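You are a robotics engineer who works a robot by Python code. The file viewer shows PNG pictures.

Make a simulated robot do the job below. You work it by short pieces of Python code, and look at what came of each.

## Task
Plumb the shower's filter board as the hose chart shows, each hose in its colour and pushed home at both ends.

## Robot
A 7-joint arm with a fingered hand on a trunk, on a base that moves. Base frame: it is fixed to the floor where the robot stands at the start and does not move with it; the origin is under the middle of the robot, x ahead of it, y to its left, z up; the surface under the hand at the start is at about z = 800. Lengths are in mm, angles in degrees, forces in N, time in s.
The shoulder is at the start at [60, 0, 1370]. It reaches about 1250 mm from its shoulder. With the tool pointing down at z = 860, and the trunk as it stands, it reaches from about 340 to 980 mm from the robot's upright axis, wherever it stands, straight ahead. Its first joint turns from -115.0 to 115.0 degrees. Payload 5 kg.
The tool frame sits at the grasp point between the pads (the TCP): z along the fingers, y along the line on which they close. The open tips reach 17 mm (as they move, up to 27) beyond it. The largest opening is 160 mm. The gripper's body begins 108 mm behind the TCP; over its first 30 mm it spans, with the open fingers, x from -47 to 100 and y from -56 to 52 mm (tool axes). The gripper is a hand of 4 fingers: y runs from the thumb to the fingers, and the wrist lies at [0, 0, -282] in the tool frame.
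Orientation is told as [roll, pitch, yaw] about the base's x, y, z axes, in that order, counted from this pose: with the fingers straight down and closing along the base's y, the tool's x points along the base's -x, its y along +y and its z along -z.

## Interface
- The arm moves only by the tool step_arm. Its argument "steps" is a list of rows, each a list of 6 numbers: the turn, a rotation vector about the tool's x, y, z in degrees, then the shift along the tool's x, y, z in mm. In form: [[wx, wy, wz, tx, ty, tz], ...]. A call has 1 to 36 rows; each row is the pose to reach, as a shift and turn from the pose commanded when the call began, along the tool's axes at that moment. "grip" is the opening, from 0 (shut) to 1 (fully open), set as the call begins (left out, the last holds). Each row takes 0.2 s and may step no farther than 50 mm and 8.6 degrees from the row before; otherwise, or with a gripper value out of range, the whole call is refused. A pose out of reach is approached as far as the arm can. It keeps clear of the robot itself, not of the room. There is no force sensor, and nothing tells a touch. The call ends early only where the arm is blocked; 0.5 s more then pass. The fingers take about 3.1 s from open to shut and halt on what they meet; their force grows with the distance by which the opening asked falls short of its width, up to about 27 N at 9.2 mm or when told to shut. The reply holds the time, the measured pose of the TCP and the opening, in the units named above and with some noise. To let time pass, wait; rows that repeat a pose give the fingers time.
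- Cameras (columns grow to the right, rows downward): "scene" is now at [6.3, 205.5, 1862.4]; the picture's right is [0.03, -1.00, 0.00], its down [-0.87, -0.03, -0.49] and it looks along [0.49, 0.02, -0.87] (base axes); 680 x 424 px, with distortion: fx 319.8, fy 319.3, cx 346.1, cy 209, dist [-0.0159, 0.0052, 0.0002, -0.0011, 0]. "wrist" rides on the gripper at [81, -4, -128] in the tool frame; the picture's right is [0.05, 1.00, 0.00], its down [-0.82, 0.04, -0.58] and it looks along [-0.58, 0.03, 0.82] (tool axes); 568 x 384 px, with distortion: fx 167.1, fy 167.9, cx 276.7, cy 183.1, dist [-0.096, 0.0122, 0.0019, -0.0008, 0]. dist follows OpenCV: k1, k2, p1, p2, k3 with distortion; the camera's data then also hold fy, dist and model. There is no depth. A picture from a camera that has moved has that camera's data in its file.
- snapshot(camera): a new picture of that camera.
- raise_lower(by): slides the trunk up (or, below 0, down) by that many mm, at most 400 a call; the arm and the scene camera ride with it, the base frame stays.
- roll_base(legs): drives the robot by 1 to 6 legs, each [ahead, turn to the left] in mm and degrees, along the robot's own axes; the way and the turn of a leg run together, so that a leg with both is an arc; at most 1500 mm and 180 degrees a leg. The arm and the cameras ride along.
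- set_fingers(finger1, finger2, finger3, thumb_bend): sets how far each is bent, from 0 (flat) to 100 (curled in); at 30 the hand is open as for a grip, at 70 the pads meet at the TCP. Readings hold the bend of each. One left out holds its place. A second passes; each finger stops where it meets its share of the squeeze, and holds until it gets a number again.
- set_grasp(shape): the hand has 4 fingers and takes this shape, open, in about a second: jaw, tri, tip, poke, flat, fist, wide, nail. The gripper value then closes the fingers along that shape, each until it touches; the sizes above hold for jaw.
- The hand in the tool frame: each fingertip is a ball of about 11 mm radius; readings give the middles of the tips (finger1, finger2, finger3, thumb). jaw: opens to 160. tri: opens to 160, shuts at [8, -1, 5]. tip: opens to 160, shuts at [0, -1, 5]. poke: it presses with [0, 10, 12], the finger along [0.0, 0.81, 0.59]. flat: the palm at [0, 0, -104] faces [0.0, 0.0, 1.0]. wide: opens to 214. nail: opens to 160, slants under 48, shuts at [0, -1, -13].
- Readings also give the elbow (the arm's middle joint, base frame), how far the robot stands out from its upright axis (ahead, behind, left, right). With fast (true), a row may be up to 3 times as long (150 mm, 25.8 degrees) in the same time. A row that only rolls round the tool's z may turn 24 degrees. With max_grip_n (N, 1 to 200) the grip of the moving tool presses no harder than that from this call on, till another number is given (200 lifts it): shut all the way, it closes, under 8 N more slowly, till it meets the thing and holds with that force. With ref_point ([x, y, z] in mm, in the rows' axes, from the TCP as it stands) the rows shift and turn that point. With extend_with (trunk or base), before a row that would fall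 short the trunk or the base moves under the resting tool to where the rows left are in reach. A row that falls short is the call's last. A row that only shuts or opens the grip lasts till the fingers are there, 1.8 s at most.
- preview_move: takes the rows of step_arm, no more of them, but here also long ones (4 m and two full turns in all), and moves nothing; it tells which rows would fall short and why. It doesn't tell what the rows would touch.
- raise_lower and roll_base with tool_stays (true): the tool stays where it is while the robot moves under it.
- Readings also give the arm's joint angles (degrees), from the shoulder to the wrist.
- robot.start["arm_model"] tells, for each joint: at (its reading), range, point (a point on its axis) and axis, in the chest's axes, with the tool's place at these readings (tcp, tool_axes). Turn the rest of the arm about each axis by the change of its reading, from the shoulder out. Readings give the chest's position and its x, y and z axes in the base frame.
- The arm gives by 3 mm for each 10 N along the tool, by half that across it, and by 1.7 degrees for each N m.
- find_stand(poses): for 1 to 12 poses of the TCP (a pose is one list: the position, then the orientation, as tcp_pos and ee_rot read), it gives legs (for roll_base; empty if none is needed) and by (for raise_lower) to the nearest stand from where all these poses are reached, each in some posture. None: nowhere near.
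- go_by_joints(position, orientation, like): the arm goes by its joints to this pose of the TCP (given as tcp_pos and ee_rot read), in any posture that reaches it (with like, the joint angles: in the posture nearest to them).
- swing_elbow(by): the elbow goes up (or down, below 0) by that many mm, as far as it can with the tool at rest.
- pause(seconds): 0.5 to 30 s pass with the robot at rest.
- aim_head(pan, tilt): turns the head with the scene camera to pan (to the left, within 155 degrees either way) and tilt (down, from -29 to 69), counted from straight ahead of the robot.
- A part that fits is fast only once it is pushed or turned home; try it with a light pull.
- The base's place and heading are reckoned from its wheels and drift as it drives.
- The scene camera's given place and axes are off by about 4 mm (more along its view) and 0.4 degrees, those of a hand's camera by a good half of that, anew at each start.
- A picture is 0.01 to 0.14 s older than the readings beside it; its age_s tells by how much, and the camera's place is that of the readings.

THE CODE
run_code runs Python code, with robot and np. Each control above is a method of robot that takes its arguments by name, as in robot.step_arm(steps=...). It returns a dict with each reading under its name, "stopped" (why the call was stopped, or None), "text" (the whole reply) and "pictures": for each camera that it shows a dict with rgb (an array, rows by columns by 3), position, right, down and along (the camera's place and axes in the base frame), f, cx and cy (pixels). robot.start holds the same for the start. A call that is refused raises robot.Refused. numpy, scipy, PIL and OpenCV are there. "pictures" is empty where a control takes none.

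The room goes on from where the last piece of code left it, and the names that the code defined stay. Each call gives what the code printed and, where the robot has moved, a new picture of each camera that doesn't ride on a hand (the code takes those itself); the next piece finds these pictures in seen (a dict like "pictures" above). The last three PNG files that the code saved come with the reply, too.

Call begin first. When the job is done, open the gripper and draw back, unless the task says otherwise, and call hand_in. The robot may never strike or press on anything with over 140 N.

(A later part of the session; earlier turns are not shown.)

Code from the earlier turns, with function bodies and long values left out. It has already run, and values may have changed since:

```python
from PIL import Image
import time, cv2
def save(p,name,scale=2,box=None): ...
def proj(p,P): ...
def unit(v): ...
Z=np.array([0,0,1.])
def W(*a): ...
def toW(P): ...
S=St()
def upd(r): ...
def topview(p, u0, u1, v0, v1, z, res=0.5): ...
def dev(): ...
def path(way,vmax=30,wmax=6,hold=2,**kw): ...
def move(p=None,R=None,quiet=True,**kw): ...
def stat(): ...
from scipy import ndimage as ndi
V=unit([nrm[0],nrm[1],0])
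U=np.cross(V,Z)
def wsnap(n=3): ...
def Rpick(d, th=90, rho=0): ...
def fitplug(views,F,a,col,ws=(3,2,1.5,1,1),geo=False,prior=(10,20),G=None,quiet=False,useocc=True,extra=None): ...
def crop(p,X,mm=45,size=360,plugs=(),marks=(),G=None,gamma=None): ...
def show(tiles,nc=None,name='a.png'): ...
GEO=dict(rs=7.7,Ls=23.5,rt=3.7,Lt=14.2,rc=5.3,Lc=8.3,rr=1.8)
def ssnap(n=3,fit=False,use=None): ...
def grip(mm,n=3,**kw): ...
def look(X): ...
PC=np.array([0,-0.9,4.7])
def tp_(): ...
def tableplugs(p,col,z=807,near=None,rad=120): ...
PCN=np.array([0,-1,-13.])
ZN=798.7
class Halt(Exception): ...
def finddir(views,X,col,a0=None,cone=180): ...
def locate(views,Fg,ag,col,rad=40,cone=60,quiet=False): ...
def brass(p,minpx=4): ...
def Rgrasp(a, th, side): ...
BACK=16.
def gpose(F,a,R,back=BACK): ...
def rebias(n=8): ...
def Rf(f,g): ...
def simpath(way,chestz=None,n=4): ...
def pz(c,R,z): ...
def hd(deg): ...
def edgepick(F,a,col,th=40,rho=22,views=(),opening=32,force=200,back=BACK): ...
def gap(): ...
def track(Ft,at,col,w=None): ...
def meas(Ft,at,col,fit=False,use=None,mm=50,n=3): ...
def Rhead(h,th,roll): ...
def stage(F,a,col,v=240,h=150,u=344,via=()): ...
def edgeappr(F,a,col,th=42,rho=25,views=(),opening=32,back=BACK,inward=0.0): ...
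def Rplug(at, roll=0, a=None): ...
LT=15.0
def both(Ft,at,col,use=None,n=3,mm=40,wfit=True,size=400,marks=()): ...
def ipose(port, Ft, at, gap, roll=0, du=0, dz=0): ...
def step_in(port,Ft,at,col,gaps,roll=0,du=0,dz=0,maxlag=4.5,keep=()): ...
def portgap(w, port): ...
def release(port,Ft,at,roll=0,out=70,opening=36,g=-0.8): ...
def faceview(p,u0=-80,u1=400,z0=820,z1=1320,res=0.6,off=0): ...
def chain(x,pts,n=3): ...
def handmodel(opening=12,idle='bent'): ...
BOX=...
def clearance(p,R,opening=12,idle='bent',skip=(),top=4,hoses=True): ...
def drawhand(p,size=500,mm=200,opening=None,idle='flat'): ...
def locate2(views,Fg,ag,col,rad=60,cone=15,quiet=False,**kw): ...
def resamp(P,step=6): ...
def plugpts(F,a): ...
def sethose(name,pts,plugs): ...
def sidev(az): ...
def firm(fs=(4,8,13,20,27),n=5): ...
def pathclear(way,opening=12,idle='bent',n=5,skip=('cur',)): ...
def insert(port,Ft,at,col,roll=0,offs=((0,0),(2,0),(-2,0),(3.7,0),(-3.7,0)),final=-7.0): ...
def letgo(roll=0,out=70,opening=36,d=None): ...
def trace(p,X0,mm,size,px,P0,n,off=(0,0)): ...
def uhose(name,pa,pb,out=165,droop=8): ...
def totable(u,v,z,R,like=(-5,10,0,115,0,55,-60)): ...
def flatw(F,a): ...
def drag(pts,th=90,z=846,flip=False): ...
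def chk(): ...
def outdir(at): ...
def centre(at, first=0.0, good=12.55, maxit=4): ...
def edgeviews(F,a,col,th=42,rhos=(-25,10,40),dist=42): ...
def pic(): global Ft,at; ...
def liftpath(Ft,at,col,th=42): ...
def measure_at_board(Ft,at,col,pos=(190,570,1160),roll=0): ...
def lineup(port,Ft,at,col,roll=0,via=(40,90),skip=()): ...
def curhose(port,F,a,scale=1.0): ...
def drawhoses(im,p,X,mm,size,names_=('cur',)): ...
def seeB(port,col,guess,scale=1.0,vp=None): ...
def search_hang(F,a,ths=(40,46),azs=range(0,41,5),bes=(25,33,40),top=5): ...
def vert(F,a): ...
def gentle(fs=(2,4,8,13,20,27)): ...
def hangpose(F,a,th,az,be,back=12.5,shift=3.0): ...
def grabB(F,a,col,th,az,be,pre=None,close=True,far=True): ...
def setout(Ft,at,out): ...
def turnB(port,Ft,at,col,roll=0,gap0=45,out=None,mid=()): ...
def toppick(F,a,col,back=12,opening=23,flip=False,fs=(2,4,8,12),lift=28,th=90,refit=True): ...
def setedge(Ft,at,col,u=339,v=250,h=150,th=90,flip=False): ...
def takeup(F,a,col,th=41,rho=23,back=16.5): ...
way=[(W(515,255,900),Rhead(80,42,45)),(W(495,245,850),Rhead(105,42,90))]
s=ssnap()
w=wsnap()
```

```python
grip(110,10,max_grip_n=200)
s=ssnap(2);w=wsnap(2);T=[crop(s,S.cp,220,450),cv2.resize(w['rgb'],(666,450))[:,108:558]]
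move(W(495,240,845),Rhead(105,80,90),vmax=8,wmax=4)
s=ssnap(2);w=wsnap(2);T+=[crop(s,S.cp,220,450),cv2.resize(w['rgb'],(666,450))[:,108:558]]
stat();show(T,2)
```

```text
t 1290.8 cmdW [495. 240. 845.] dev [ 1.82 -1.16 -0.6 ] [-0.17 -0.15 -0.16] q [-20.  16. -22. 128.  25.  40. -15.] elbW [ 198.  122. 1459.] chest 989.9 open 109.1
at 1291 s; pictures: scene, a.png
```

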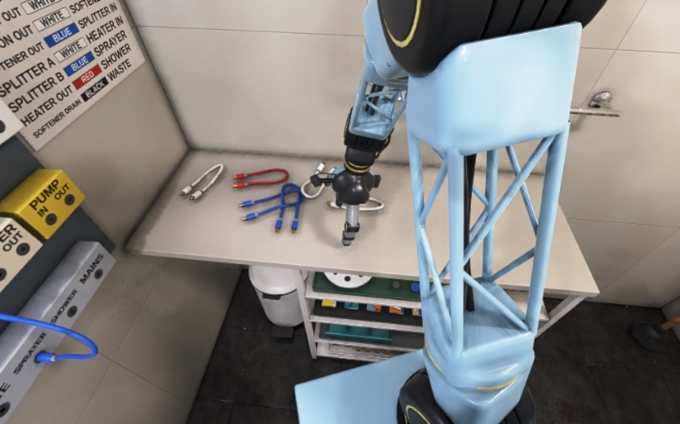

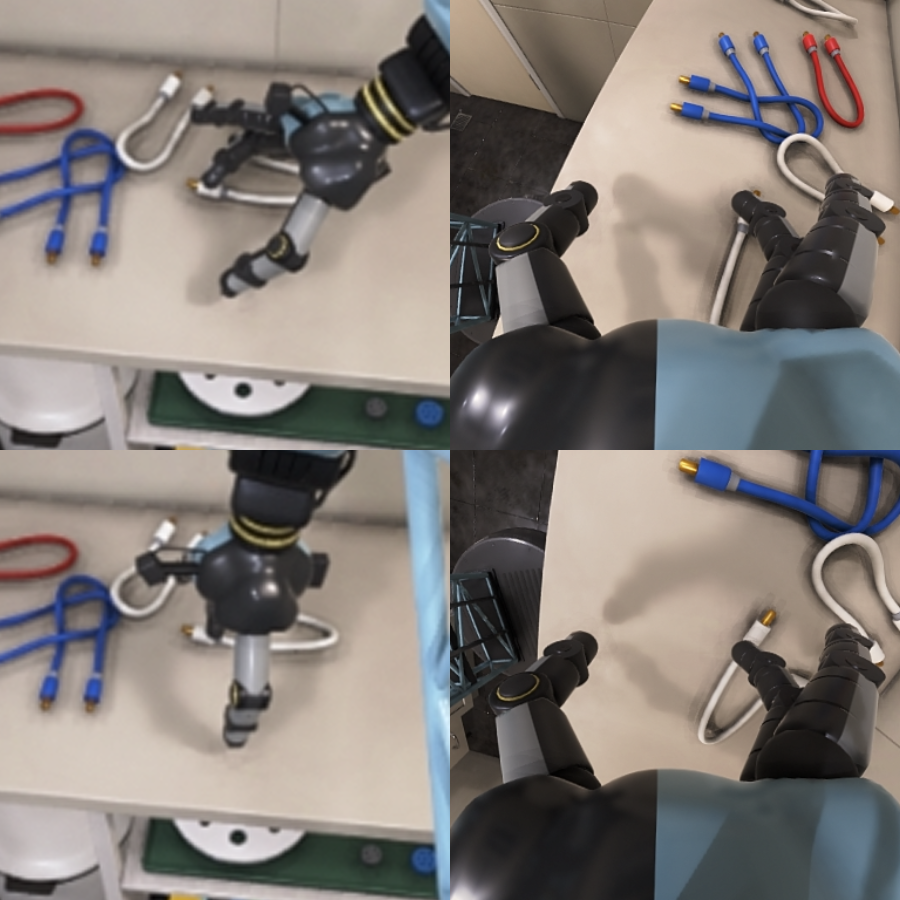

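```python
move(W(495,240,880),None,vmax=12)
move(W(545,240,880),Rpick(hd(85)),vmax=15);grip(90,3)
w=wsnap();s=ssnap()
L=tableplugs(w,'white')
for F,a,sc in L: print(toW(F),np.degrees(np.arctan2(a@V,a@U)),sc)
show([topview(w,440,700,100,360,807,0.5),crop(s,W(550,220,807),150,520)])
```

```text
[757.57 335.11 807.  ] -19.142090433951402 0.8707226890756301
[579.9  282.39 807.  ] 80.8579095660486 0.8836638655462186
[736.72 292.98 807.  ] -23.14209043395141 0.6898823529411766
[668.47 234.74 807.  ] 0.8579095660486222 0.7507563025210086
at 1296 s; pictures: scene, a.png
```

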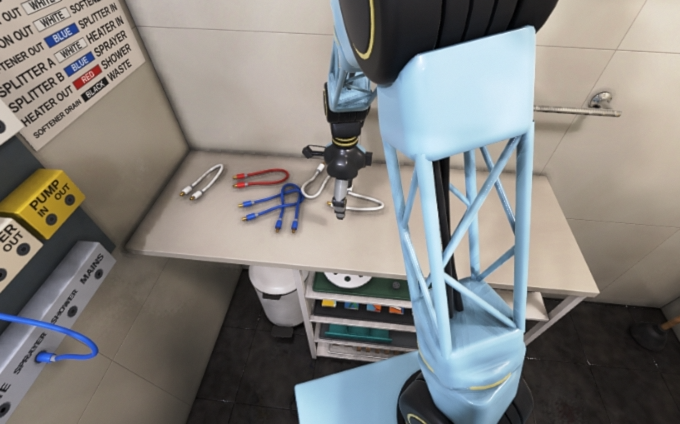

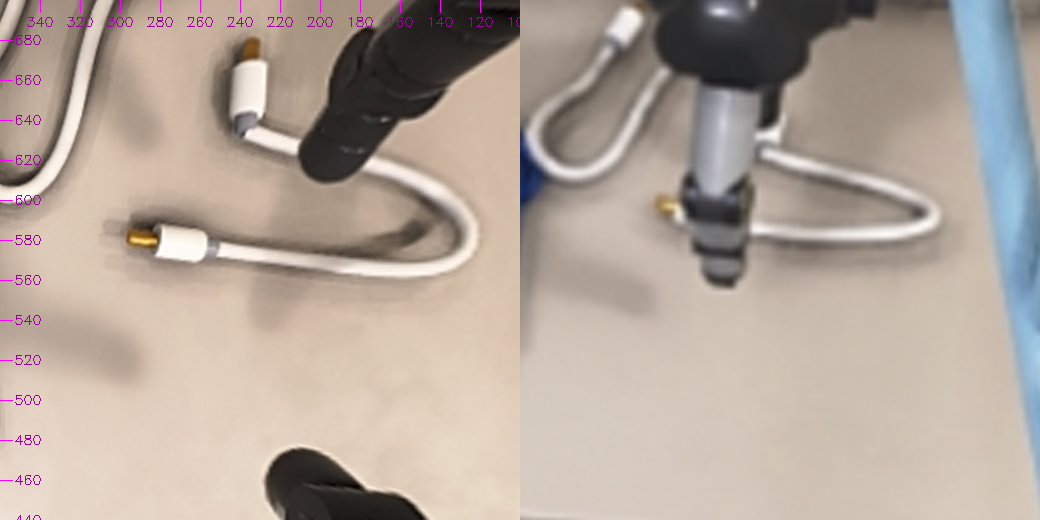

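```python
F,a=W(579.9,282.4,807),hd(81)
Ft,at,t=toppick(F,a,'white')
T=[t]
drag([(540,270,100),(470,255,125),(400,250,145),(350,250,150)])
Ft,at,t=track(Ft,at,'white');T.append(t)
look(W(400,250,807));s=ssnap(2);T.append(crop(s,W(420,230,807),170,300))
show(T)
```

```text
plug F [580.45 284.94 816.93] a [0.089, 0.965, 0.245] [(62, 0.15)] sd [0.33 0.62 1.78 0.36 1.45]
dev [-0.12  0.75  0.3 ]
open [12.1, 12.0, 10.8]
t 1311.4 F [11.3 -0.6  4.8] th 104.5 skew 1.1 tip [276.3 147.7] rear [273.2 182.2] gap 12.9
t 1321.0 F [10.7 -0.6  5.9] th 104.6 skew 2.3 tip [276.5 147.9] rear [272.6 182. ] gap 12.9
at 1322 s; pictures: scene, a.png
```

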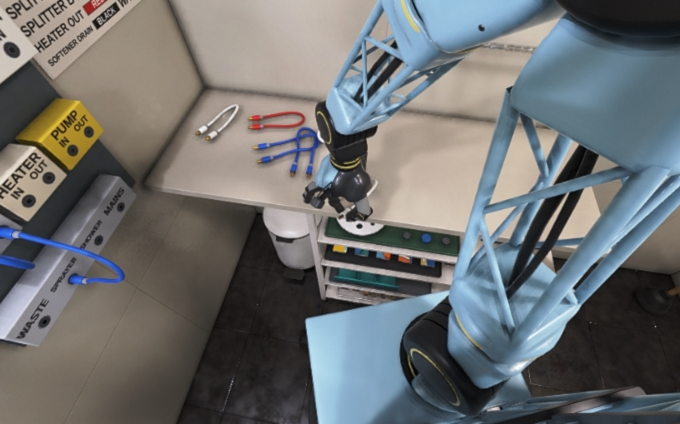

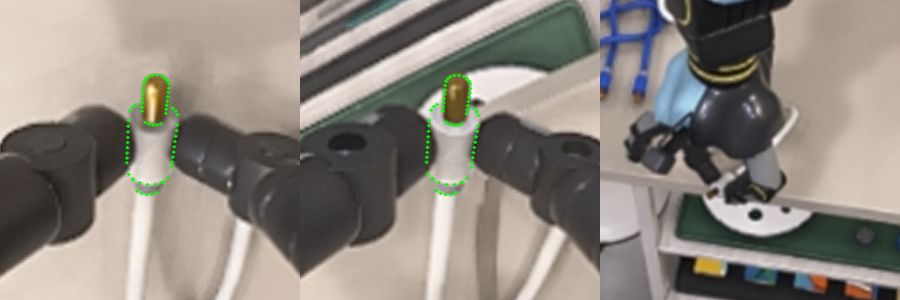

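```python
F,a=setedge(Ft,at,'white')
print(toW(F),toW(a))
```

```text
t 1324.7 F [11.6 -0.5  4.4] th 103.8 skew 1.3 tip [276.4 147.5] rear [273.2 182.4] gap 12.9
plug F [330.15 257.32 807.26] a [-0.823, 0.564, 0.068] [(67, 0.26), (64, 0.28), (65, 0.23)] sd [0.07 0.08 0.18 0.39 0.7 ]
[330.15 257.32 807.26] [-0.82  0.56  0.07]
at 1337 s; pictures: scene, a.png
```

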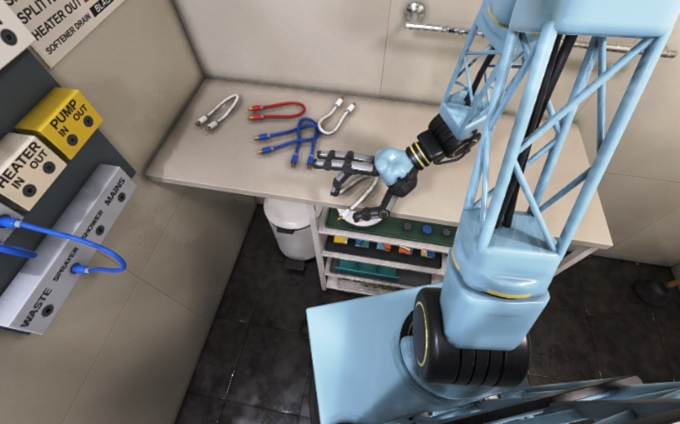

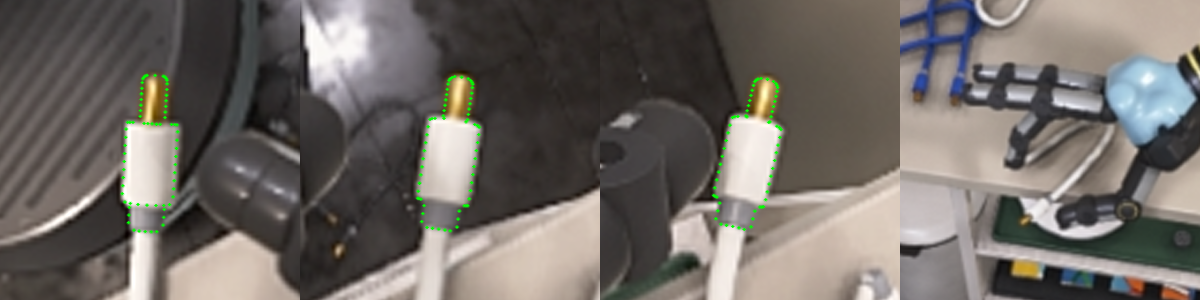

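```python
def takeup(F,a,col,th=41,rho=23,back=16.0,out=0.0):
    d=unit([a[0],a[1],0]);side=np.cos(np.radians(rho))*Z+np.sin(np.radians(rho))*np.cross(Z,d)
    R=Rgrasp(a,th,side);tg=gpose(F,a,R,back)-R@outdir(R.T@a)*out
    c=clearance(tg,R,30,'both',top=3);print(c)
    if c[0][1]<-3: raise Halt('too close')
    grip(30,1,max_grip_n=200);move(tg+side*30,R);grip(30,3);move(tg,R,vmax=5,hold=3);print('dev',toW(dev()[0]),toW(dev()[1]))
    Ft,at=S.cR.T@(F-S.cp),S.cR.T@a
    t0=crop(wsnap(2),S.cp+S.cR@PC,45,300,[(F,a)],[S.cp+S.cR@PC],gamma=0.7)
    gentle()
    Ft,at,t,s=meas(Ft+np.array([0,1.5,0]),at,col,n=3)
    show([t0]+t,name='b.png');print(tp_())
    if S.open<10.8: raise Halt('off centre?')
    return Ft,at
F0,a0=F.copy(),a.copy()
Ft,at=takeup(F,a,'white',out=1.2)
```

```text
[('f2/counter', 9), ('f3/counter', 11), ('th/counter', 13)]
dev [ 1.01 -0.42 -1.32] [-0.08  0.09  0.16]
open [15.0, 14.9, 13.6, 13.2, 13.1, 13.1]
t 1351.7 F [ 9.6  0.2 16.3] th 38.4 skew -1.7 back 15.0 out -0.3 tip [276.  143.3] rear [275.9 187.2] gap 12.7
[30.4, 94.7, 3.7] [-0.7, 16.4, 5.4] [-30.0, 93.9, 3.8] [0.4, -17.2, 3.2] open 13.1 bend [27.0, 68.0, 27.0, 67.0]
at 1352 s; pictures: scene, b.png
```

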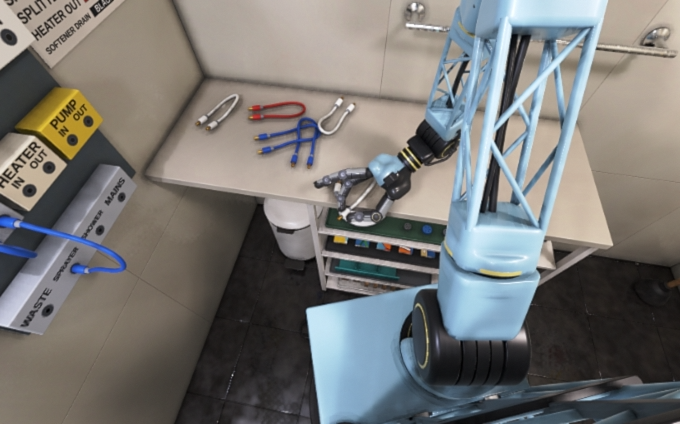

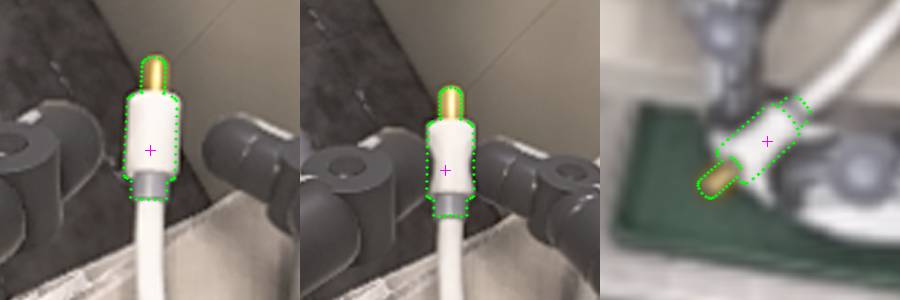

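```python
Ft,at,T=liftpath(Ft,at,'white')
show(T);stat()
```

```text
t 1355.5 F [11.9  0.3 11.5] th 39.9 skew -1.6 tip [276.2 142.8] rear [275.9 188.6] gap 11.8
13.1
t 1362.3 F [ 7.1  0.3 22.1] th 46.3 skew -4.7 tip [275.3 142.6] rear [277.3 186.4] gap 11.8
12.9
t 1366.3 F [ 6.2 -0.4 21.8] th 48.6 skew -4.7 tip [274.6 143.3] rear [276.5 187.4] gap 10.7
12.5
t 1366.3 cmdW [ 420.  380. 1110.] dev [ 0.36 -0.03  0.1 ] [-0.05 -0.28 -0.14] q [ -1.  20. -10. 121.  75. 106.  36.] elbW [ 258.   96. 1438.] chest 989.9 open 12.5
at 1366 s; pictures: scene, a.png
```

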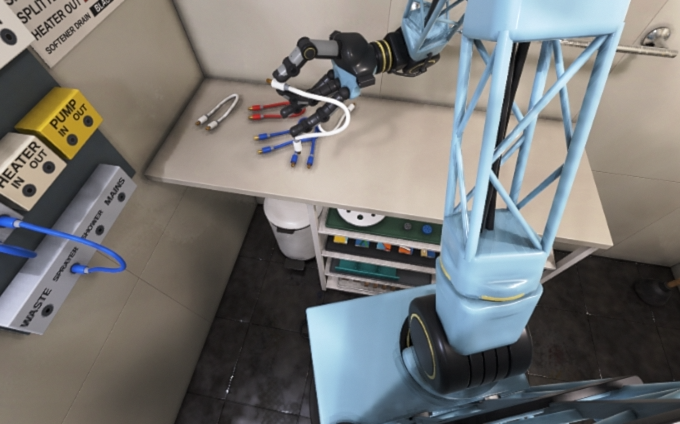

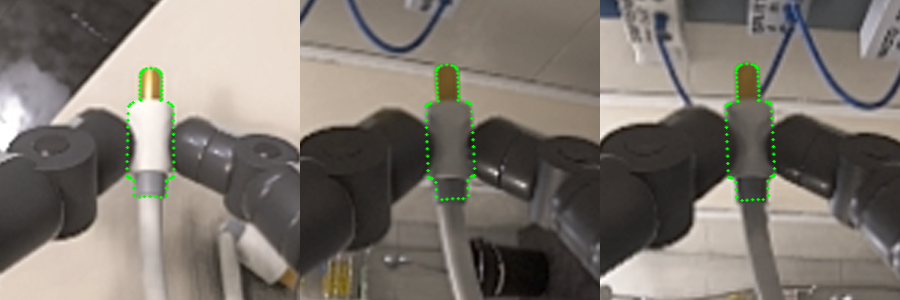

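```python
look(S.cp)
at0=np.array([np.sin(np.radians(44)),-0.05,np.cos(np.radians(44))]);at0=unit(at0)
Ft,at,t,s=meas(PC+15*at0+np.array([0,1.,0]),at0,'white');print(S.open)
upd(robot.pause(seconds=4))
Ft,at,t2,s=meas(Ft,at,'white');print(S.open,tp_())
show(t+t2+[crop(s,S.cp-Z*30,150,300),cv2.resize(wsnap(2)['rgb'][:,92:476],(300,300))],3)
```

```text
t 1370.3 F [ 7.3 -0.6 17.7] th 47.1 skew -4.5 back 14.1 out 4.6 tip [274.5 144. ] rear [276.3 189. ] gap 9.5
11.6
t 1375.3 F [ 7.3 -0.5 17.6] th 47.6 skew -4.5 back 14.0 out 4.6 tip [274.5 144. ] rear [276.3 189.1] gap 9.5
11.6 [30.4, 94.7, 3.7] [0.1, 15.3, 4.8] [-29.1, 95.0, 3.5] [-0.1, -15.1, 2.8] open 11.6 bend [27.0, 68.0, 27.0, 67.0]
at 1375 s; pictures: scene, a.png
```

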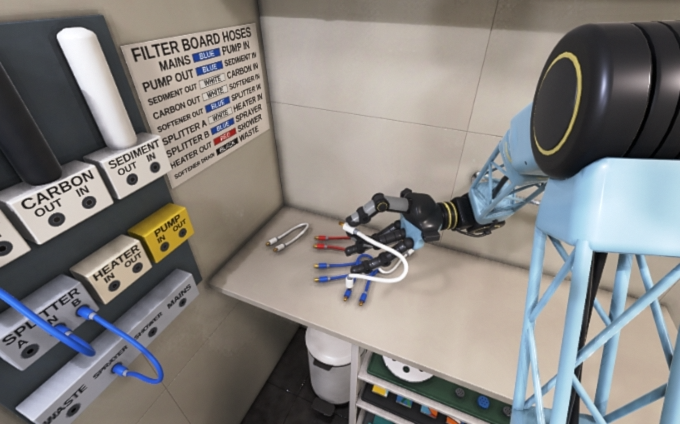

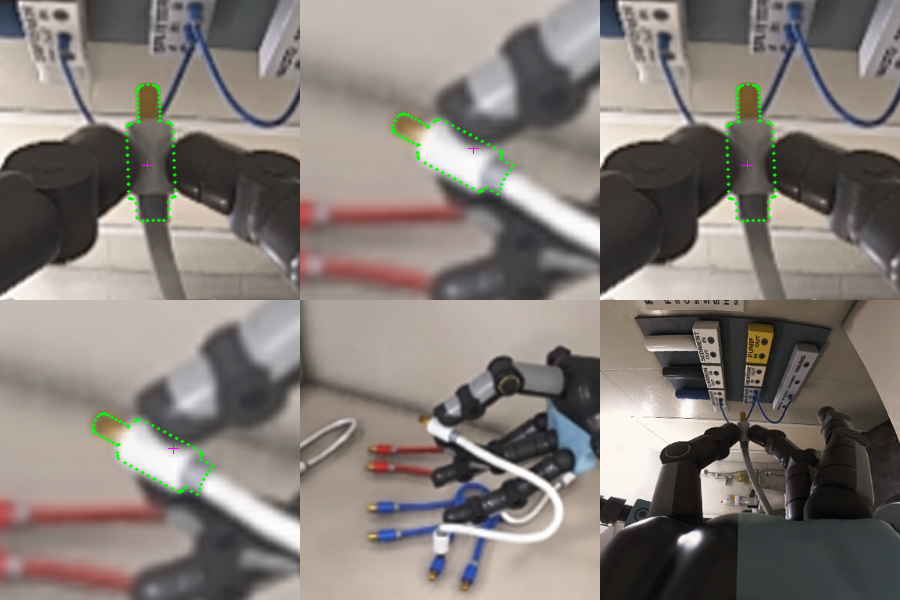

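```python
def layback(Ft,at,col,u=339,v=250,h=148):
    th=np.degrees(np.arctan2(at[0],at[2]))
    way=[(W(450,330,1010),Rhead(85,th,15)),(W(470,245,915),Rhead(95,th,55)),(W(440,225,860),Rhead(125,th,95)),(W(u+15,v-8,838),Rhead(h,th,105))]
    for p,R in way:
        move(p,R,vmax=12,wmax=4,hold=0);print(S.open,end=' ');chk()
    move(W(u,v,830),None,vmax=6,hold=0);move(W(u,v,816),None,vmax=4)
    F=S.cp+S.cR@Ft
    grip(60,5,max_grip_n=200);move(S.cp+Z*45,None,vmax=10)
    F[2]=806;a=unit(hd(h))
    vs=edgeviews(F,a,col);S.vs=vs
    try: F,a=locate(vs,F,a,col,cone=100)
    finally:
        look(W(360,v,807));s=ssnap()
        show([crop(p,F-8*a,45,300,[(F,a)],gamma=0.8) for p in vs]+[crop(s,W(420,v,807),170,300)])
    return F,a
print(clearance(W(339,250,816),Rhead(148,47,105),12,'bent'))
F,a=layback(Ft,at,'white')
```

```text
[('f3/counter', 6), ('f2/counter', 16), ('th/counter', 27), ('f3/rack', 36)]
11.2 9.8 10.5 10.4 plug F [325.3  264.07 806.04] a [-0.863, 0.496, 0.096] [(66, 0.31), (63, 0.39), (65, 0.2)] sd [0.08 0.11 0.19 0.38 0.67]
at 1402 s; pictures: scene, a.png
```

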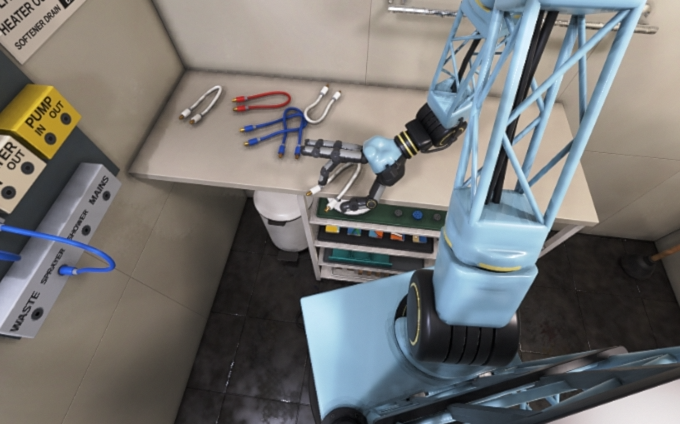

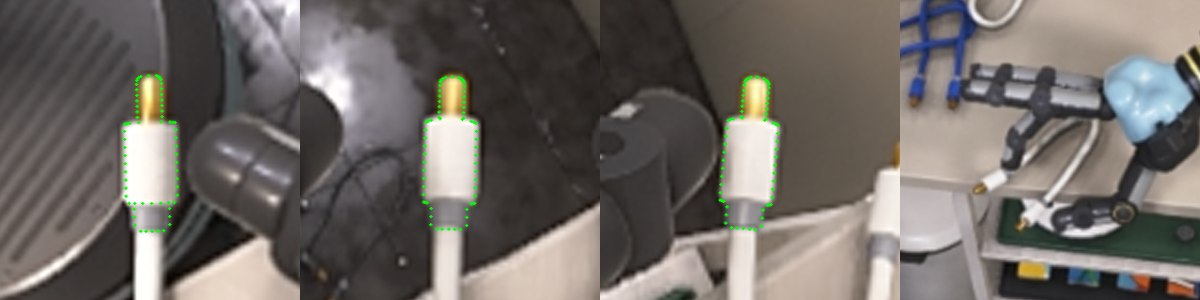

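```python
F0,a0=F.copy(),a.copy()
look(W(440,260,900))
Ft,at=takeup(F,a,'white',th=47,rho=32,out=0.9)
def step(p,R,col='white',T=None,v=12,wm=4,mm=130):
    global Ft,at
    move(p,R,vmax=v,wmax=wm,hold=1);chk()
    Ft,at,t,s=meas(Ft,at,col,n=2);print('   open',S.open)
    if T is not None: T+= [t[0],crop(s,S.cp-S.cR@at*45-Z*25,mm,300)]
T=[]
step(S.cp+Z*25,S.cR,T=T)
step(W(420,235,860),Rhead(125,47,100),T=T)
show(T)
```

```text
[('th/counter', 10), ('f2/counter', 14), ('palm/counter', 23)]
dev [ 0.29 -1.77  0.16] [0.06 0.04 0.08]
open [7.2, 9.1, 8.2, 8.2, 8.2, 7.7]
t 1418.5 F [10.7 -1.7 14.8] th 40.9 skew -2.6 back 14.7 out -1.4 tip [274.  142.4] rear [274.3 187.4] gap 7.4
[30.2, 95.5, 4.3] [0.3, 13.8, 5.9] [-30.2, 94.2, 3.5] [-0.3, -14.5, 3.7] open 7.7 bend [27.0, 69.0, 27.0, 68.0]
Traceback (most recent call last):
  File "code122", line 3, in <module>
    Ft,at=takeup(F,a,'white',th=47,rho=32,out=0.9)
          ~~~~~~^^^^^^^^^^^^^^^^^^^^^^^^^^^^^^^^^^
  File "code118", line 12, in takeup
    if S.open<10.8: raise Halt('off centre?')
                    ^^^^^^^^^^^^^^^^^^^^^^^^^
Halt: off centre?
at 1419 s; pictures: scene, b.png
```

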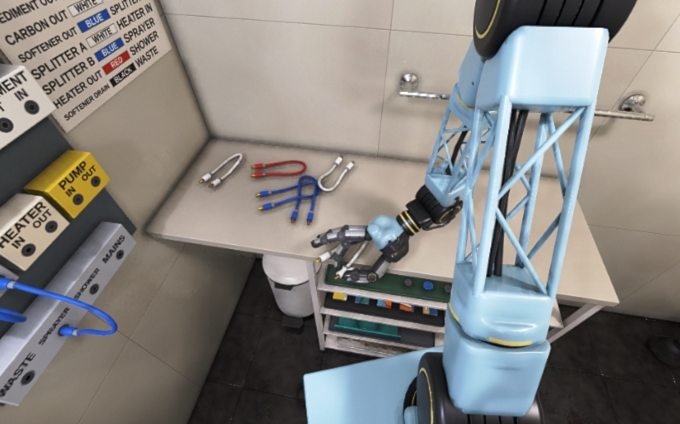

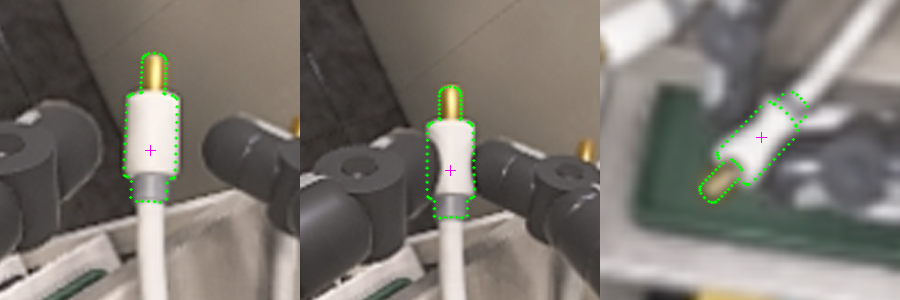

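```python
w0=wsnap(2)
grip(18,4,max_grip_n=200);w1=wsnap(2);grip(30,4);w2=wsnap(2);s=ssnap()
T=[crop(w,S.cp+S.cR@PC,45,300,[(F0,a0)],[S.cp+S.cR@PC],gamma=0.7) for w in (w0,w1,w2)]+[crop(s,W(380,260,807),130,300)]
grip(60,4);move(S.cp+Z*45,None,vmax=10)
vs=edgeviews(F0,a0,'white');F,a=locate(vs,F0,a0,'white',cone=60)
s=ssnap()
show(T+[crop(p,F-8*a,80,300,[(F,a)],gamma=0.8) for p in vs]+[crop(s,W(400,260,807),130,300)],4)
```

```text
plug F [325.64 263.42 806.93] a [-0.871, 0.486, 0.071] [(65, 0.21), (64, 0.37), (59, 0.25)] sd [0.08 0.09 0.17 0.33 0.56]
at 1433 s; pictures: scene, a.png
```

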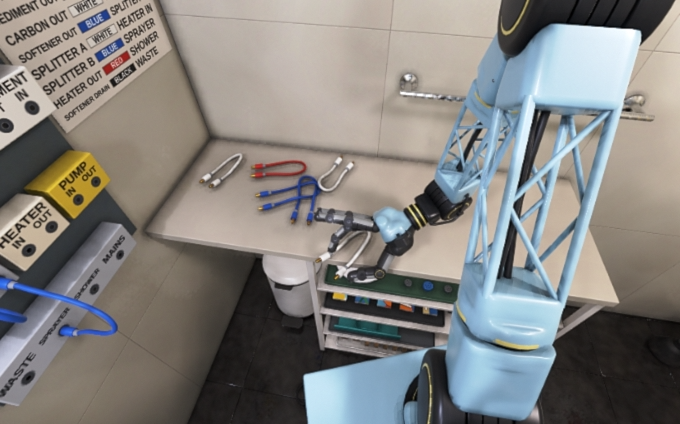

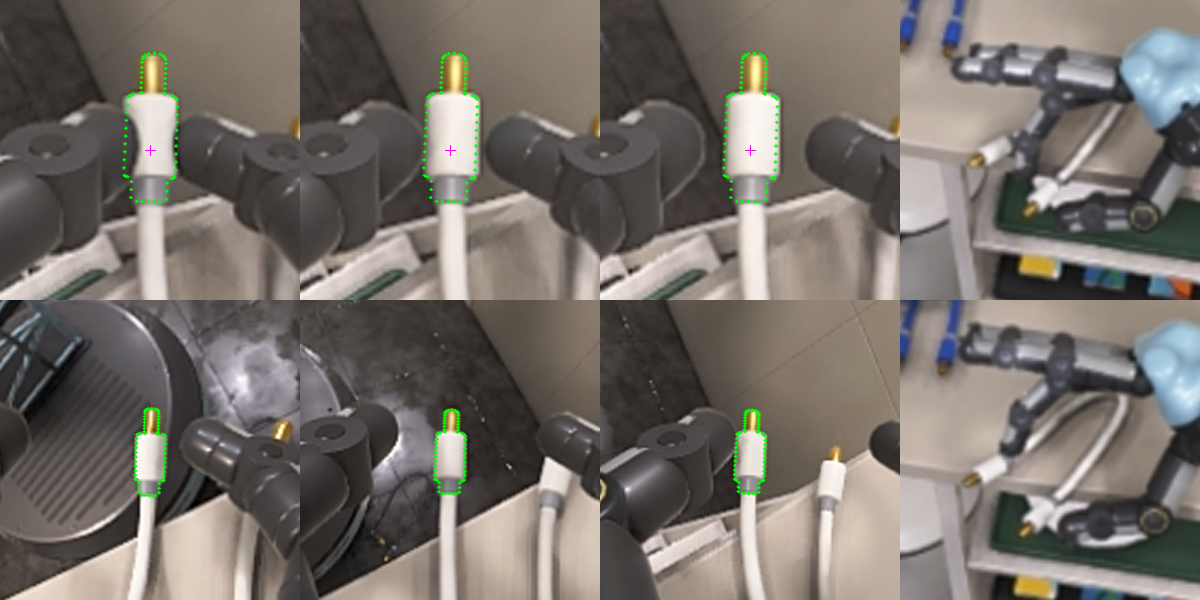

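```python
for w in (w0,w1,w2):
    Fi,ai=fitplug([w],F0,a0,'white',ws=(3,1.5,1,1),prior=(12,12))
    print('  along view',((Fi-15*ai)-(F0-15*a0))@unit(F0-w['position']))
show([crop(w,F0-14*a0,30,600,gamma=0.6) for w in (w0,w1)])
print(robot.start['text'][:3000])
```

```text
plug F [326.46 258.98 810.05] a [-0.846, 0.532, -0.038] [(44, 0.19)] sd [0.24 0.97 1.11 1.13 0.94]
  along view -8.267677758702284
plug F [325.54 267.52 802.1 ] a [-0.845, 0.535, -0.016] [(61, 0.29)] sd [0.22 0.7  0.86 1.22 1.09]
  along view 3.5642447039393823
plug F [325.68 266.1  803.55] a [-0.843, 0.538, -0.014] [(62, 0.29)] sd [0.2  0.78 0.96 1.22 1.12]
  along view 1.5303794399456434
clock: 0.0
tcp_pos: [537.5, -51.9, 1426.8]
ee_rot: [0.0, 0.0, 0.0]
opening: 160.1
shape: jaw
bend: [30.0, 30.0, 30.0, 30.0]
fingertips: [[29.9, 90.1, 6.8], [-0.3, 90.0, 7.2], [-30.2, 90.2, 6.8], [0.4, -91.5, 3.8]]
joint angles: [18.3, 0.3, 12.3, 115.3, -0.1, 64.4, -96.0]
elbow: [104.3, -5.5, 1868.1]
trunk travel left (down, up): [-725.0, 265.0]
robot x, y, heading: [1.7, 1.5, -0.2]
stands out: [590.0, 310.0, 350.0, 350.0]
chest position: [1.4, 0.8, 1370.4]
chest axes: [[1.0, 0.0, 0.0], [0.0, 1.0, -0.0001], [0.0, 0.0001, 1.0]]
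head pan, tilt: [1.9, 60.8]
at 1433 s; pictures: a.png
```

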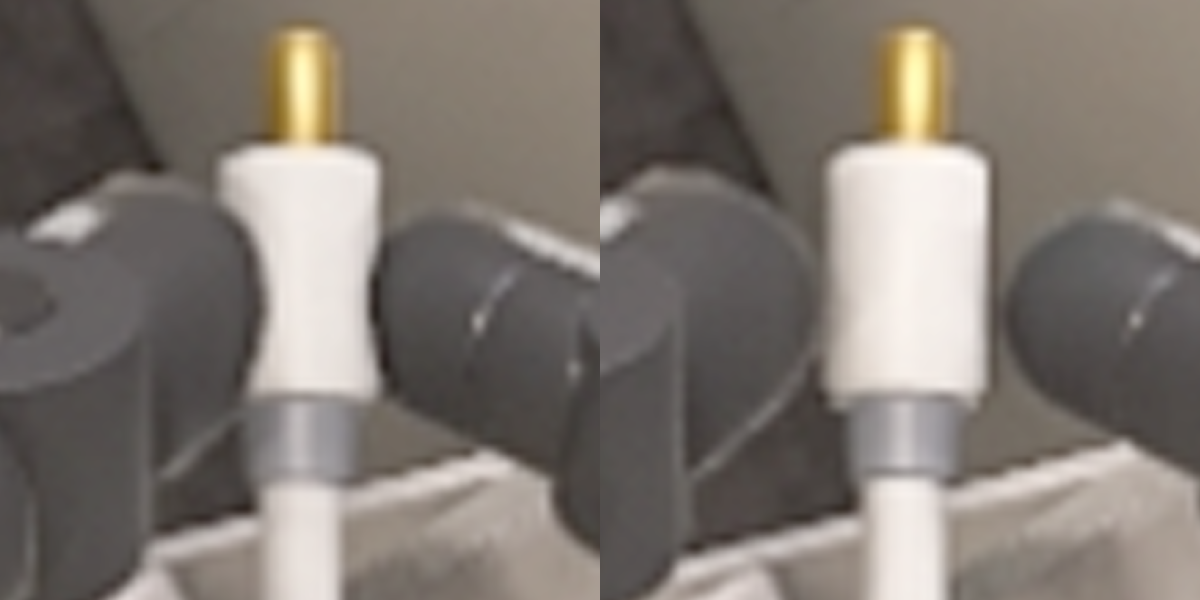

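```python
F0,a0=F.copy(),a.copy()
th,rho=47,26
d=unit([a[0],a[1],0]);side=np.cos(np.radians(rho))*Z+np.sin(np.radians(rho))*np.cross(Z,d)
R=Rgrasp(a,th,side);tg=gpose(F,a,R,15)
print(clearance(tg-side*5,R,30,'both',top=3))
grip(30,1,max_grip_n=200);move(tg+side*30,R);grip(26,3)
T=[]
for o in (3,0,-3):
    move(tg+side*o,R,vmax=5,hold=3);dv=np.mean([upd(robot.pause(seconds=0.5)) and dev()[0]@side for i in range(2)])
    grip(21,2);grip(17,2);l=[S.open]
    for i in range(3): grip(0,3,max_grip_n=2);l.append(S.open)
    print('out',o,'dev',round(dv,1),l,tp_())
    T.append(crop(wsnap(2),S.cp+S.cR@PC,30,400,gamma=0.6))
    grip(26,4,max_grip_n=200)
show(T)
```

```text
[('f2/counter', 9), ('th/counter', 11), ('f3/counter', 12)]
out 3 dev 1.4 [17.2, 11.7, 11.8, 12.2] [29.5, 115.6, -6.9] [-0.7, 16.3, 6.4] [-30.0, 115.5, -7.8] [-0.1, -19.8, 3.9] open 12.2 bend [10.0, 67.0, 10.0, 67.0]
out 0 dev 0.2 [17.8, 11.2, 11.2, 11.2] [30.1, 116.0, -6.3] [0.4, 17.3, 6.6] [-29.4, 113.4, -4.6] [0.2, -18.9, 3.2] open 11.2 bend [10.0, 67.0, 10.0, 67.0]
out -3 dev 0.9 [18.6, 15.0, 13.6, 13.6] [30.3, 115.2, -6.8] [0.2, 15.9, 5.3] [-29.7, 112.9, -4.9] [-0.2, -19.6, 4.2] open 13.6 bend [10.0, 67.0, 10.0, 66.0]
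at 1466 s; pictures: scene, a.png
```

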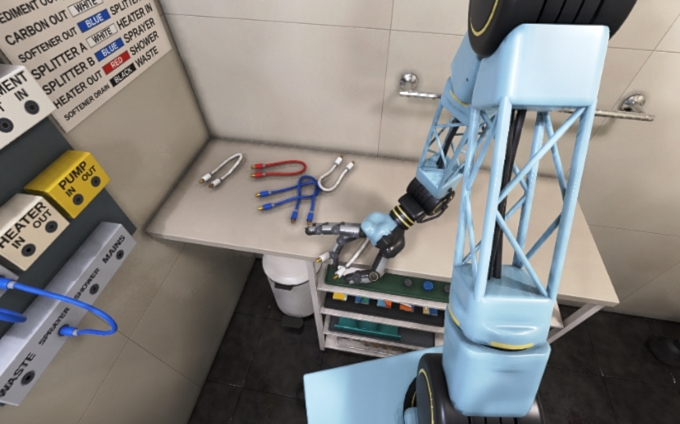

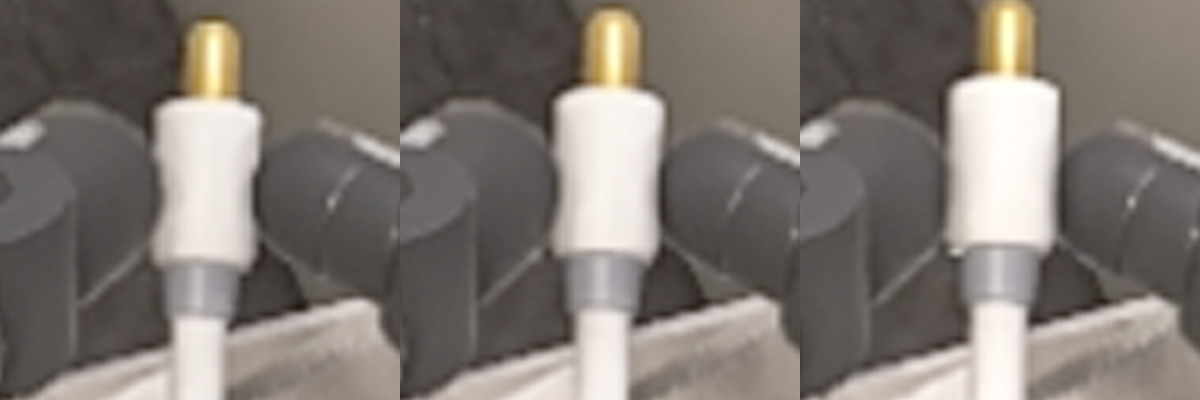

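```python
def waist(w,col,Ft=None,at=None,plot=False):
    # visible sleeve width along the plug, in mm at the pinch's depth
    C=S.cp+S.cR@PC;vw=unit(C-w['position']);ey=S.cR[:,1];ax=unit(np.cross(ey,vw))
    if ax@S.cR[:,0]<0: ax=-ax
    ss=np.arange(-12,15.1,0.5);yy=np.arange(-14,14.01,0.1)
    P=C+ss[:,None,None]*ax+yy[None,:,None]*ey
    uv=proj(w,P.reshape(-1,3)).reshape(len(ss),len(yy),2).astype(np.float32)
    im=cv2.remap(w['rgb'].astype(np.float32),uv[...,0],uv[...,1],cv2.INTER_CUBIC)
    G={'white':im.mean(2),'blue':im[...,2]-im[...,0],'red':im[...,0]-im[...,1:].mean(2),'black':-im.mean(2)}[col]
    G=ndi.gaussian_filter(G,(1,2));gr=np.gradient(G,axis=1);o=[]
    for r in gr:
        def pk(r,m):
            i=np.argmax(np.where(m,r,-1e9));j=slice(max(i-10,0),i+11);v=np.clip(r[j]-0.5*r[i],0,None);return (v*yy[j]).sum()/(v.sum()+1e-9)
        o.append((pk(r,(yy<-2)&(yy>-11)),pk(-r,(yy>2)&(yy<11))))
    o=np.array(o);return ss,o
res=[];T=[]
for o in (-4,-2,0,2,4,6):
    move(tg+side*o,R,vmax=5,hold=3)
    grip(21,2);grip(17,2);dv=[]
    for i in range(3): grip(0,3,max_grip_n=2);dv.append(dev()[0]@side)
    w=wsnap(3);ss,e=waist(w,'white');wd=e[:,1]-e[:,0]
    res.append((o,np.mean(dv),S.open,w,ss,e))
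    print(o,round(np.mean(dv),1),S.open,round(gap(),1),wd[::3].round(1))
    T.append(crop(w,S.cp+S.cR@PC,22,200,gamma=0.6))
    grip(24,4,max_grip_n=200)
show(T)
```

```text
-4 -0.1 10.9 13.2 [10.6 10.6 10.8 14.5 15.6 16.2 15.7 15.5 15.4 15.4 15.4 15.6 15.7 15.9 15.9 16.  16.1 16.1 16.1]
-2 -0.2 11.8 14.7 [10.6 10.7 10.5 14.6 15.2 15.6 15.5 15.3 15.2 15.1 14.9 15.2 15.7 15.9 15.8 15.8 15.9 15.8 15.8]
0 -0.4 13.2 15.6 [10.9 11.  14.2 15.2 15.6 15.4 14.9 14.6 14.4 14.3 14.4 14.8 15.4 15.5 15.5 15.5 15.4 15.4 15.4]
2 -0.4 10.4 13.3 [10.5 10.6 13.3 14.7 15.4 14.8 14.1 13.3 12.8 12.7 12.9 13.6 14.5 15.2 15.2 15.4 15.5 15.5 14.9]
4 -0.4 10.0 13.9 [10.6 10.5 14.1 14.6 13.8 14.1 13.4 12.6 12.4 12.3 12.6 13.  14.2 15.2 15.2 15.3 15.3 15.2 12.7]
6 0.1 8.1 11.5 [10.2 10.7 11.5 12.  11.8 11.4 10.5  9.8  9.5  9.5  9.8 10.7 11.7 13.7 14.6 14.6 14.6 13.8  8.7]
at 1509 s; pictures: scene, a.png
```

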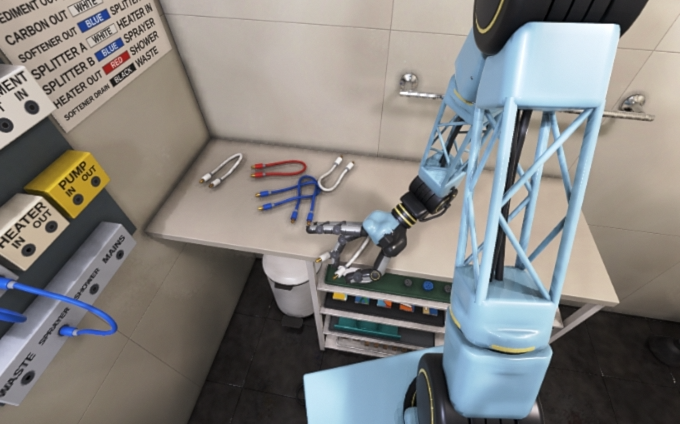

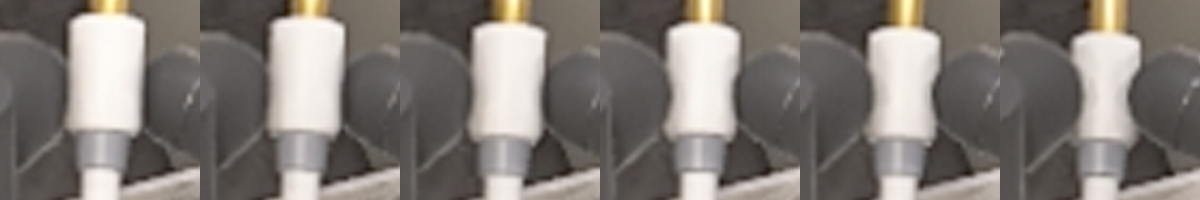

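```python
def wst(col,w=None):
    w=w or wsnap(3);ss,e=waist(w,col);wd=e[:,1]-e[:,0];m=(ss>-2.6)&(ss<4.6)
    return round(float(np.sort(wd[m])[1:4].mean()),1),w
move(tg-side*1.2,R,vmax=5,hold=3)
grip(21,2);grip(17,2);grip(0,8,max_grip_n=2);print(dev()[0]@side,S.open,wst('white')[0])
firm(n=4);print(wst('white')[0])
Ft,at=S.cR.T@(F0-S.cp),S.cR.T@a0
def step(p,R,col='white',T=None,v=12,wm=4,mm=130):
    global Ft,at
    if p is not None: move(p,R,vmax=v,wmax=wm,hold=1)
    x,w=wst(col);Ft,at,t=track(Ft,at,col,w);print('   open',S.open,'waist',x)
    if T is not None: T+= [t,crop(ssnap(2),S.cp-S.cR@at*45-Z*25,mm,300)]
    chk()
T=[]
step(None,None,T=T)
step(S.cp+Z*25,S.cR,T=T)
step(W(420,235,860),Rhead(125,47,100),T=T)
show(T,4)
```

```text
0.35825723804054416 13.7 14.4
open [12.6, 12.0, 11.9, 12.3, 11.8]
12.3
t 1518.5 F [ 9.8  0.8 17.5] th 40.9 skew -0.8 tip [276.8 142.4] rear [275.9 186.6] gap 11.5
   open 11.8 waist 12.3
t 1519.8 F [12.   0.5 12. ] th 40.9 skew -0.7 tip [276.7 142.3] rear [275.7 188.2] gap 11.5
   open 11.8 waist 12.3
t 1523.6 F [12.3  0.4 12.2] th 44.9 skew -1.3 tip [276.5 141.5] rear [275.9 188.2] gap 11.5
   open 11.9 waist 12.0
at 1524 s; pictures: scene, a.png
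```

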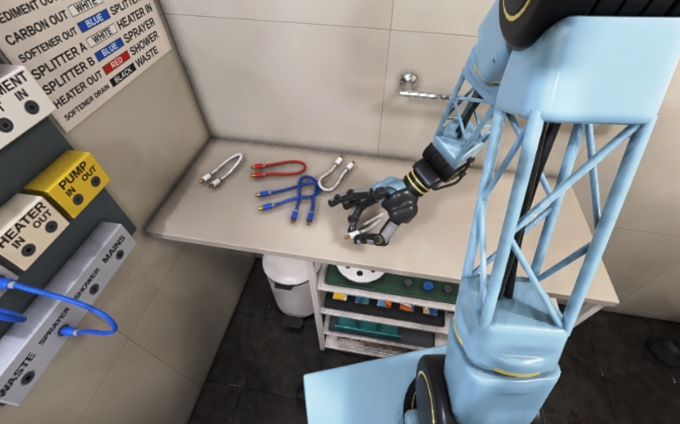

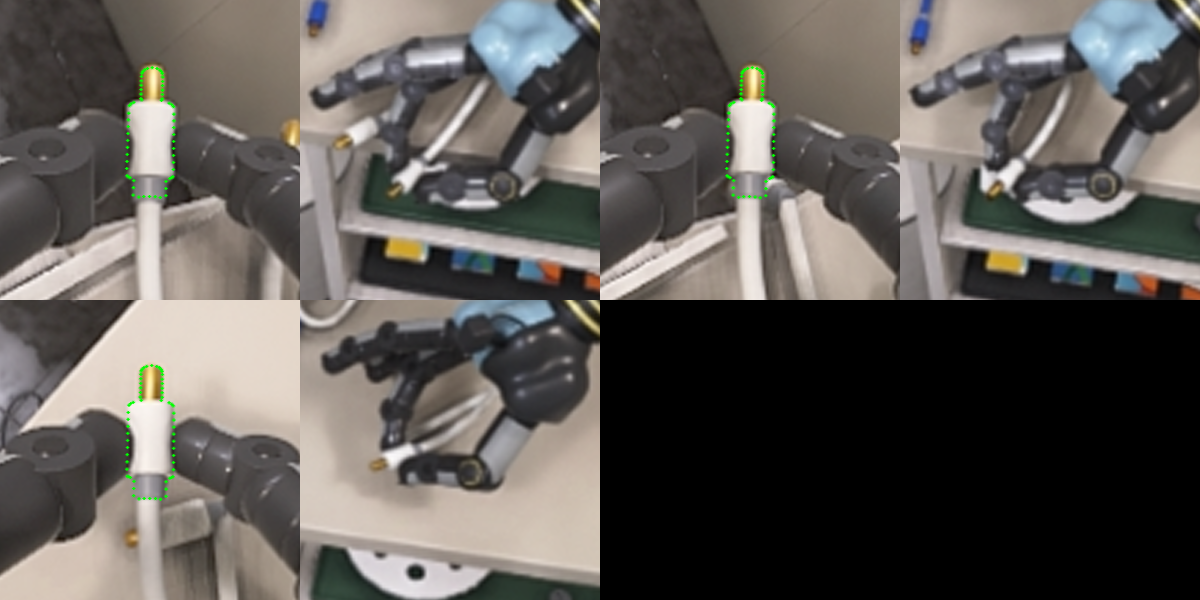

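```python
T=[]
look(W(450,280,950))
step(W(450,250,890),Rhead(105,47,75),T=T)
step(W(460,255,925),Rhead(95,47,50),T=T)
step(W(460,280,970),Rhead(88,47,25),T=T)
step(W(460,300,1010),Rhead(84,47,0),T=T)
show(T,4)
```

```text
t 1530.6 F [11.6  0.4 14.1] th 48.0 skew -1.7 tip [276.4 141.2] rear [275.9 187.8] gap 11.5
   open 11.9 waist 10.7
t 1534.1 F [11.3 -0.1 14.1] th 46.2 skew -3.5 tip [275.3 141.6] rear [276.5 187.9] gap 11.5
   open 11.9 waist 10.4
t 1537.4 F [12.2  0.  12.8] th 50.0 skew -3.3 tip [275.6 140.9] rear [276.4 188.2] gap 11.5
   open 11.9 waist 12.2
t 1540.8 F [11.5 -0.5 15.4] th 52.8 skew -3.0 tip [275.2 140.4] rear [275.6 187.2] gap 11.0
   open 11.5 waist 12.3
at 1542 s; pictures: scene, a.png
```

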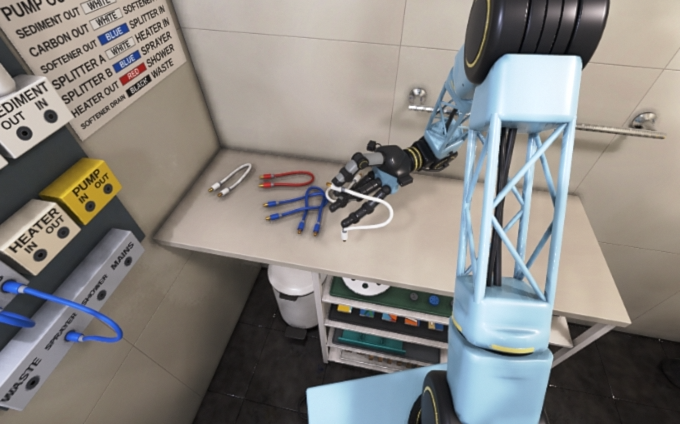

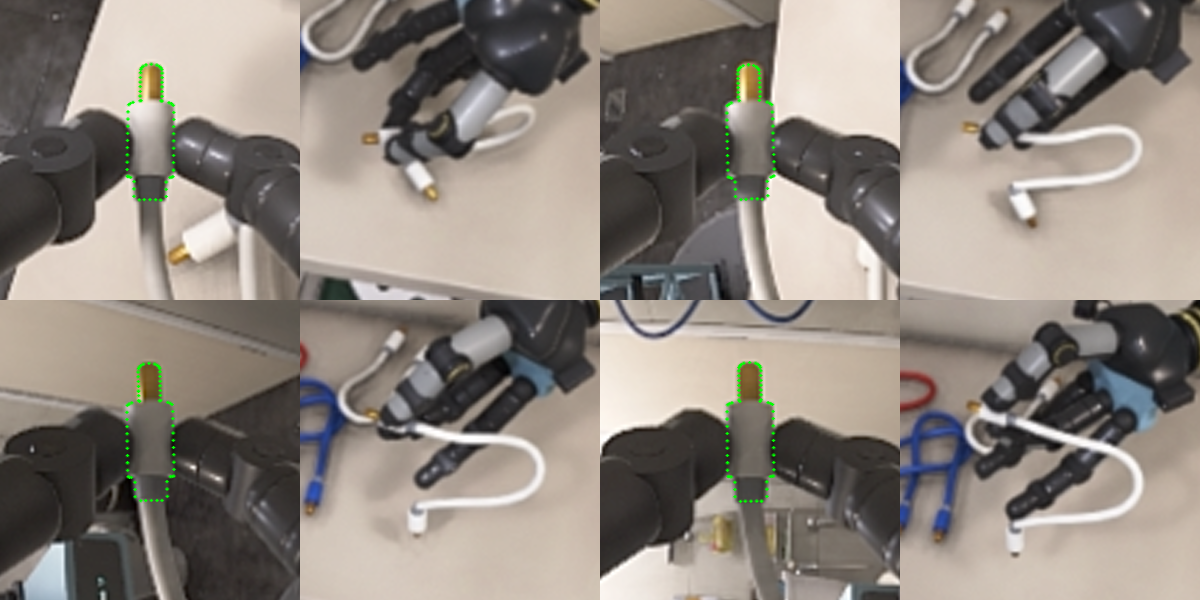

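```python
Ft,at,t,s=meas(Ft,at,'white');print(S.open,wst('white')[0])
for p in [(470,340,1040),(450,280,1010),(460,350,1060)]:
    move(W(*p),None,vmax=14,hold=3);print(S.open,round(gap(),1),wst('white')[0])
Ft,at,t2,s=meas(Ft,at,'white')
show(t+t2)
```

```text
t 1540.8 F [12.4 -0.6 12.9] th 51.3 skew -2.9 back 14.8 out -1.3 tip [275.1 140.5] rear [275.6 187.9] gap 11.0
11.5 12.0
11.7 11.5 12.1
11.7 11.5 12.2
11.9 11.8 12.0
t 1550.1 F [12.4 -0.5 12.9] th 52.6 skew -3.7 back 14.8 out -1.0 tip [275.  140.4] rear [276.1 187.9] gap 11.8
at 1551 s; pictures: scene, a.png
```

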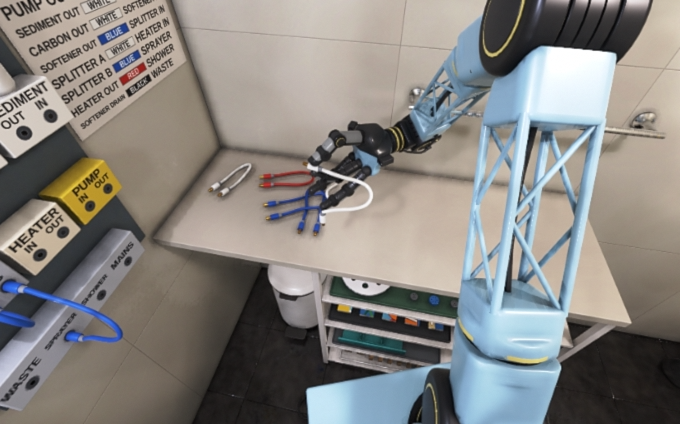

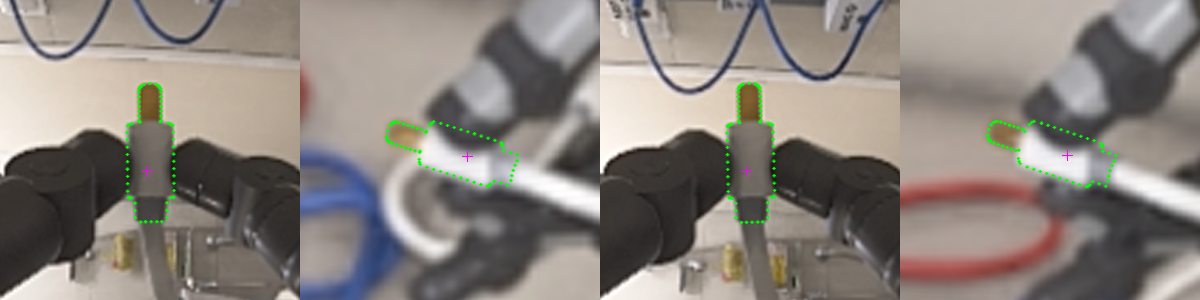

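```python
for roll in (0,10,20): print(roll,clearance(*ipose('SOF_IN',Ft,at,-2,roll),skip=('cur',),top=5))
p,R=ipose('SOF_IN',Ft,at,0,0)
simpath([(W(420,400,1110),Rhead(84,47,0)),(W(300,490,1160),Rplug(at,0)),(W(190,570,1160),Rplug(at,0)),(p,R)])
```

```text
0 [('th/row1', -1), ('f2/row1', 2), ('cam/row1', 9), ('f1/row2', 10), ('th/cans', 14)]
10 [('th/row1', -1), ('f2/row1', 2), ('cam/row1', 9), ('th/cans', 14), ('f1/row2', 15)]
20 [('th/row1', -1), ('f2/row1', 2), ('cam/row1', 10), ('th/cans', 14), ('cam/cans', 14)]
[ 420.  400. 1110.] [ 11.  24.   9. 115.  70. 103.  39.] 0.0 elb [ 292.   67. 1429.] wr [ 605.  187. 1110.]
[ 300.  490. 1160.] [ -3.  18.  10. 116.  73. 100.  48.] 0.0 elb [ 227.  105. 1453.] wr [ 524.  319. 1171.]
[ 190.  570. 1160.] [-16.  14.  11. 121.  83.  90.  48.] 0.0 elb [ 182.  126. 1463.] wr [ 414.  399. 1171.]
[  65.  737. 1221.] [-35.  17.  13. 107.  94.  74.  58.] 0.0 elb [ 153.  183. 1454.] wr [ 288.  566. 1232.]
at 1551 s; pictures: none, as the robot has not moved
```

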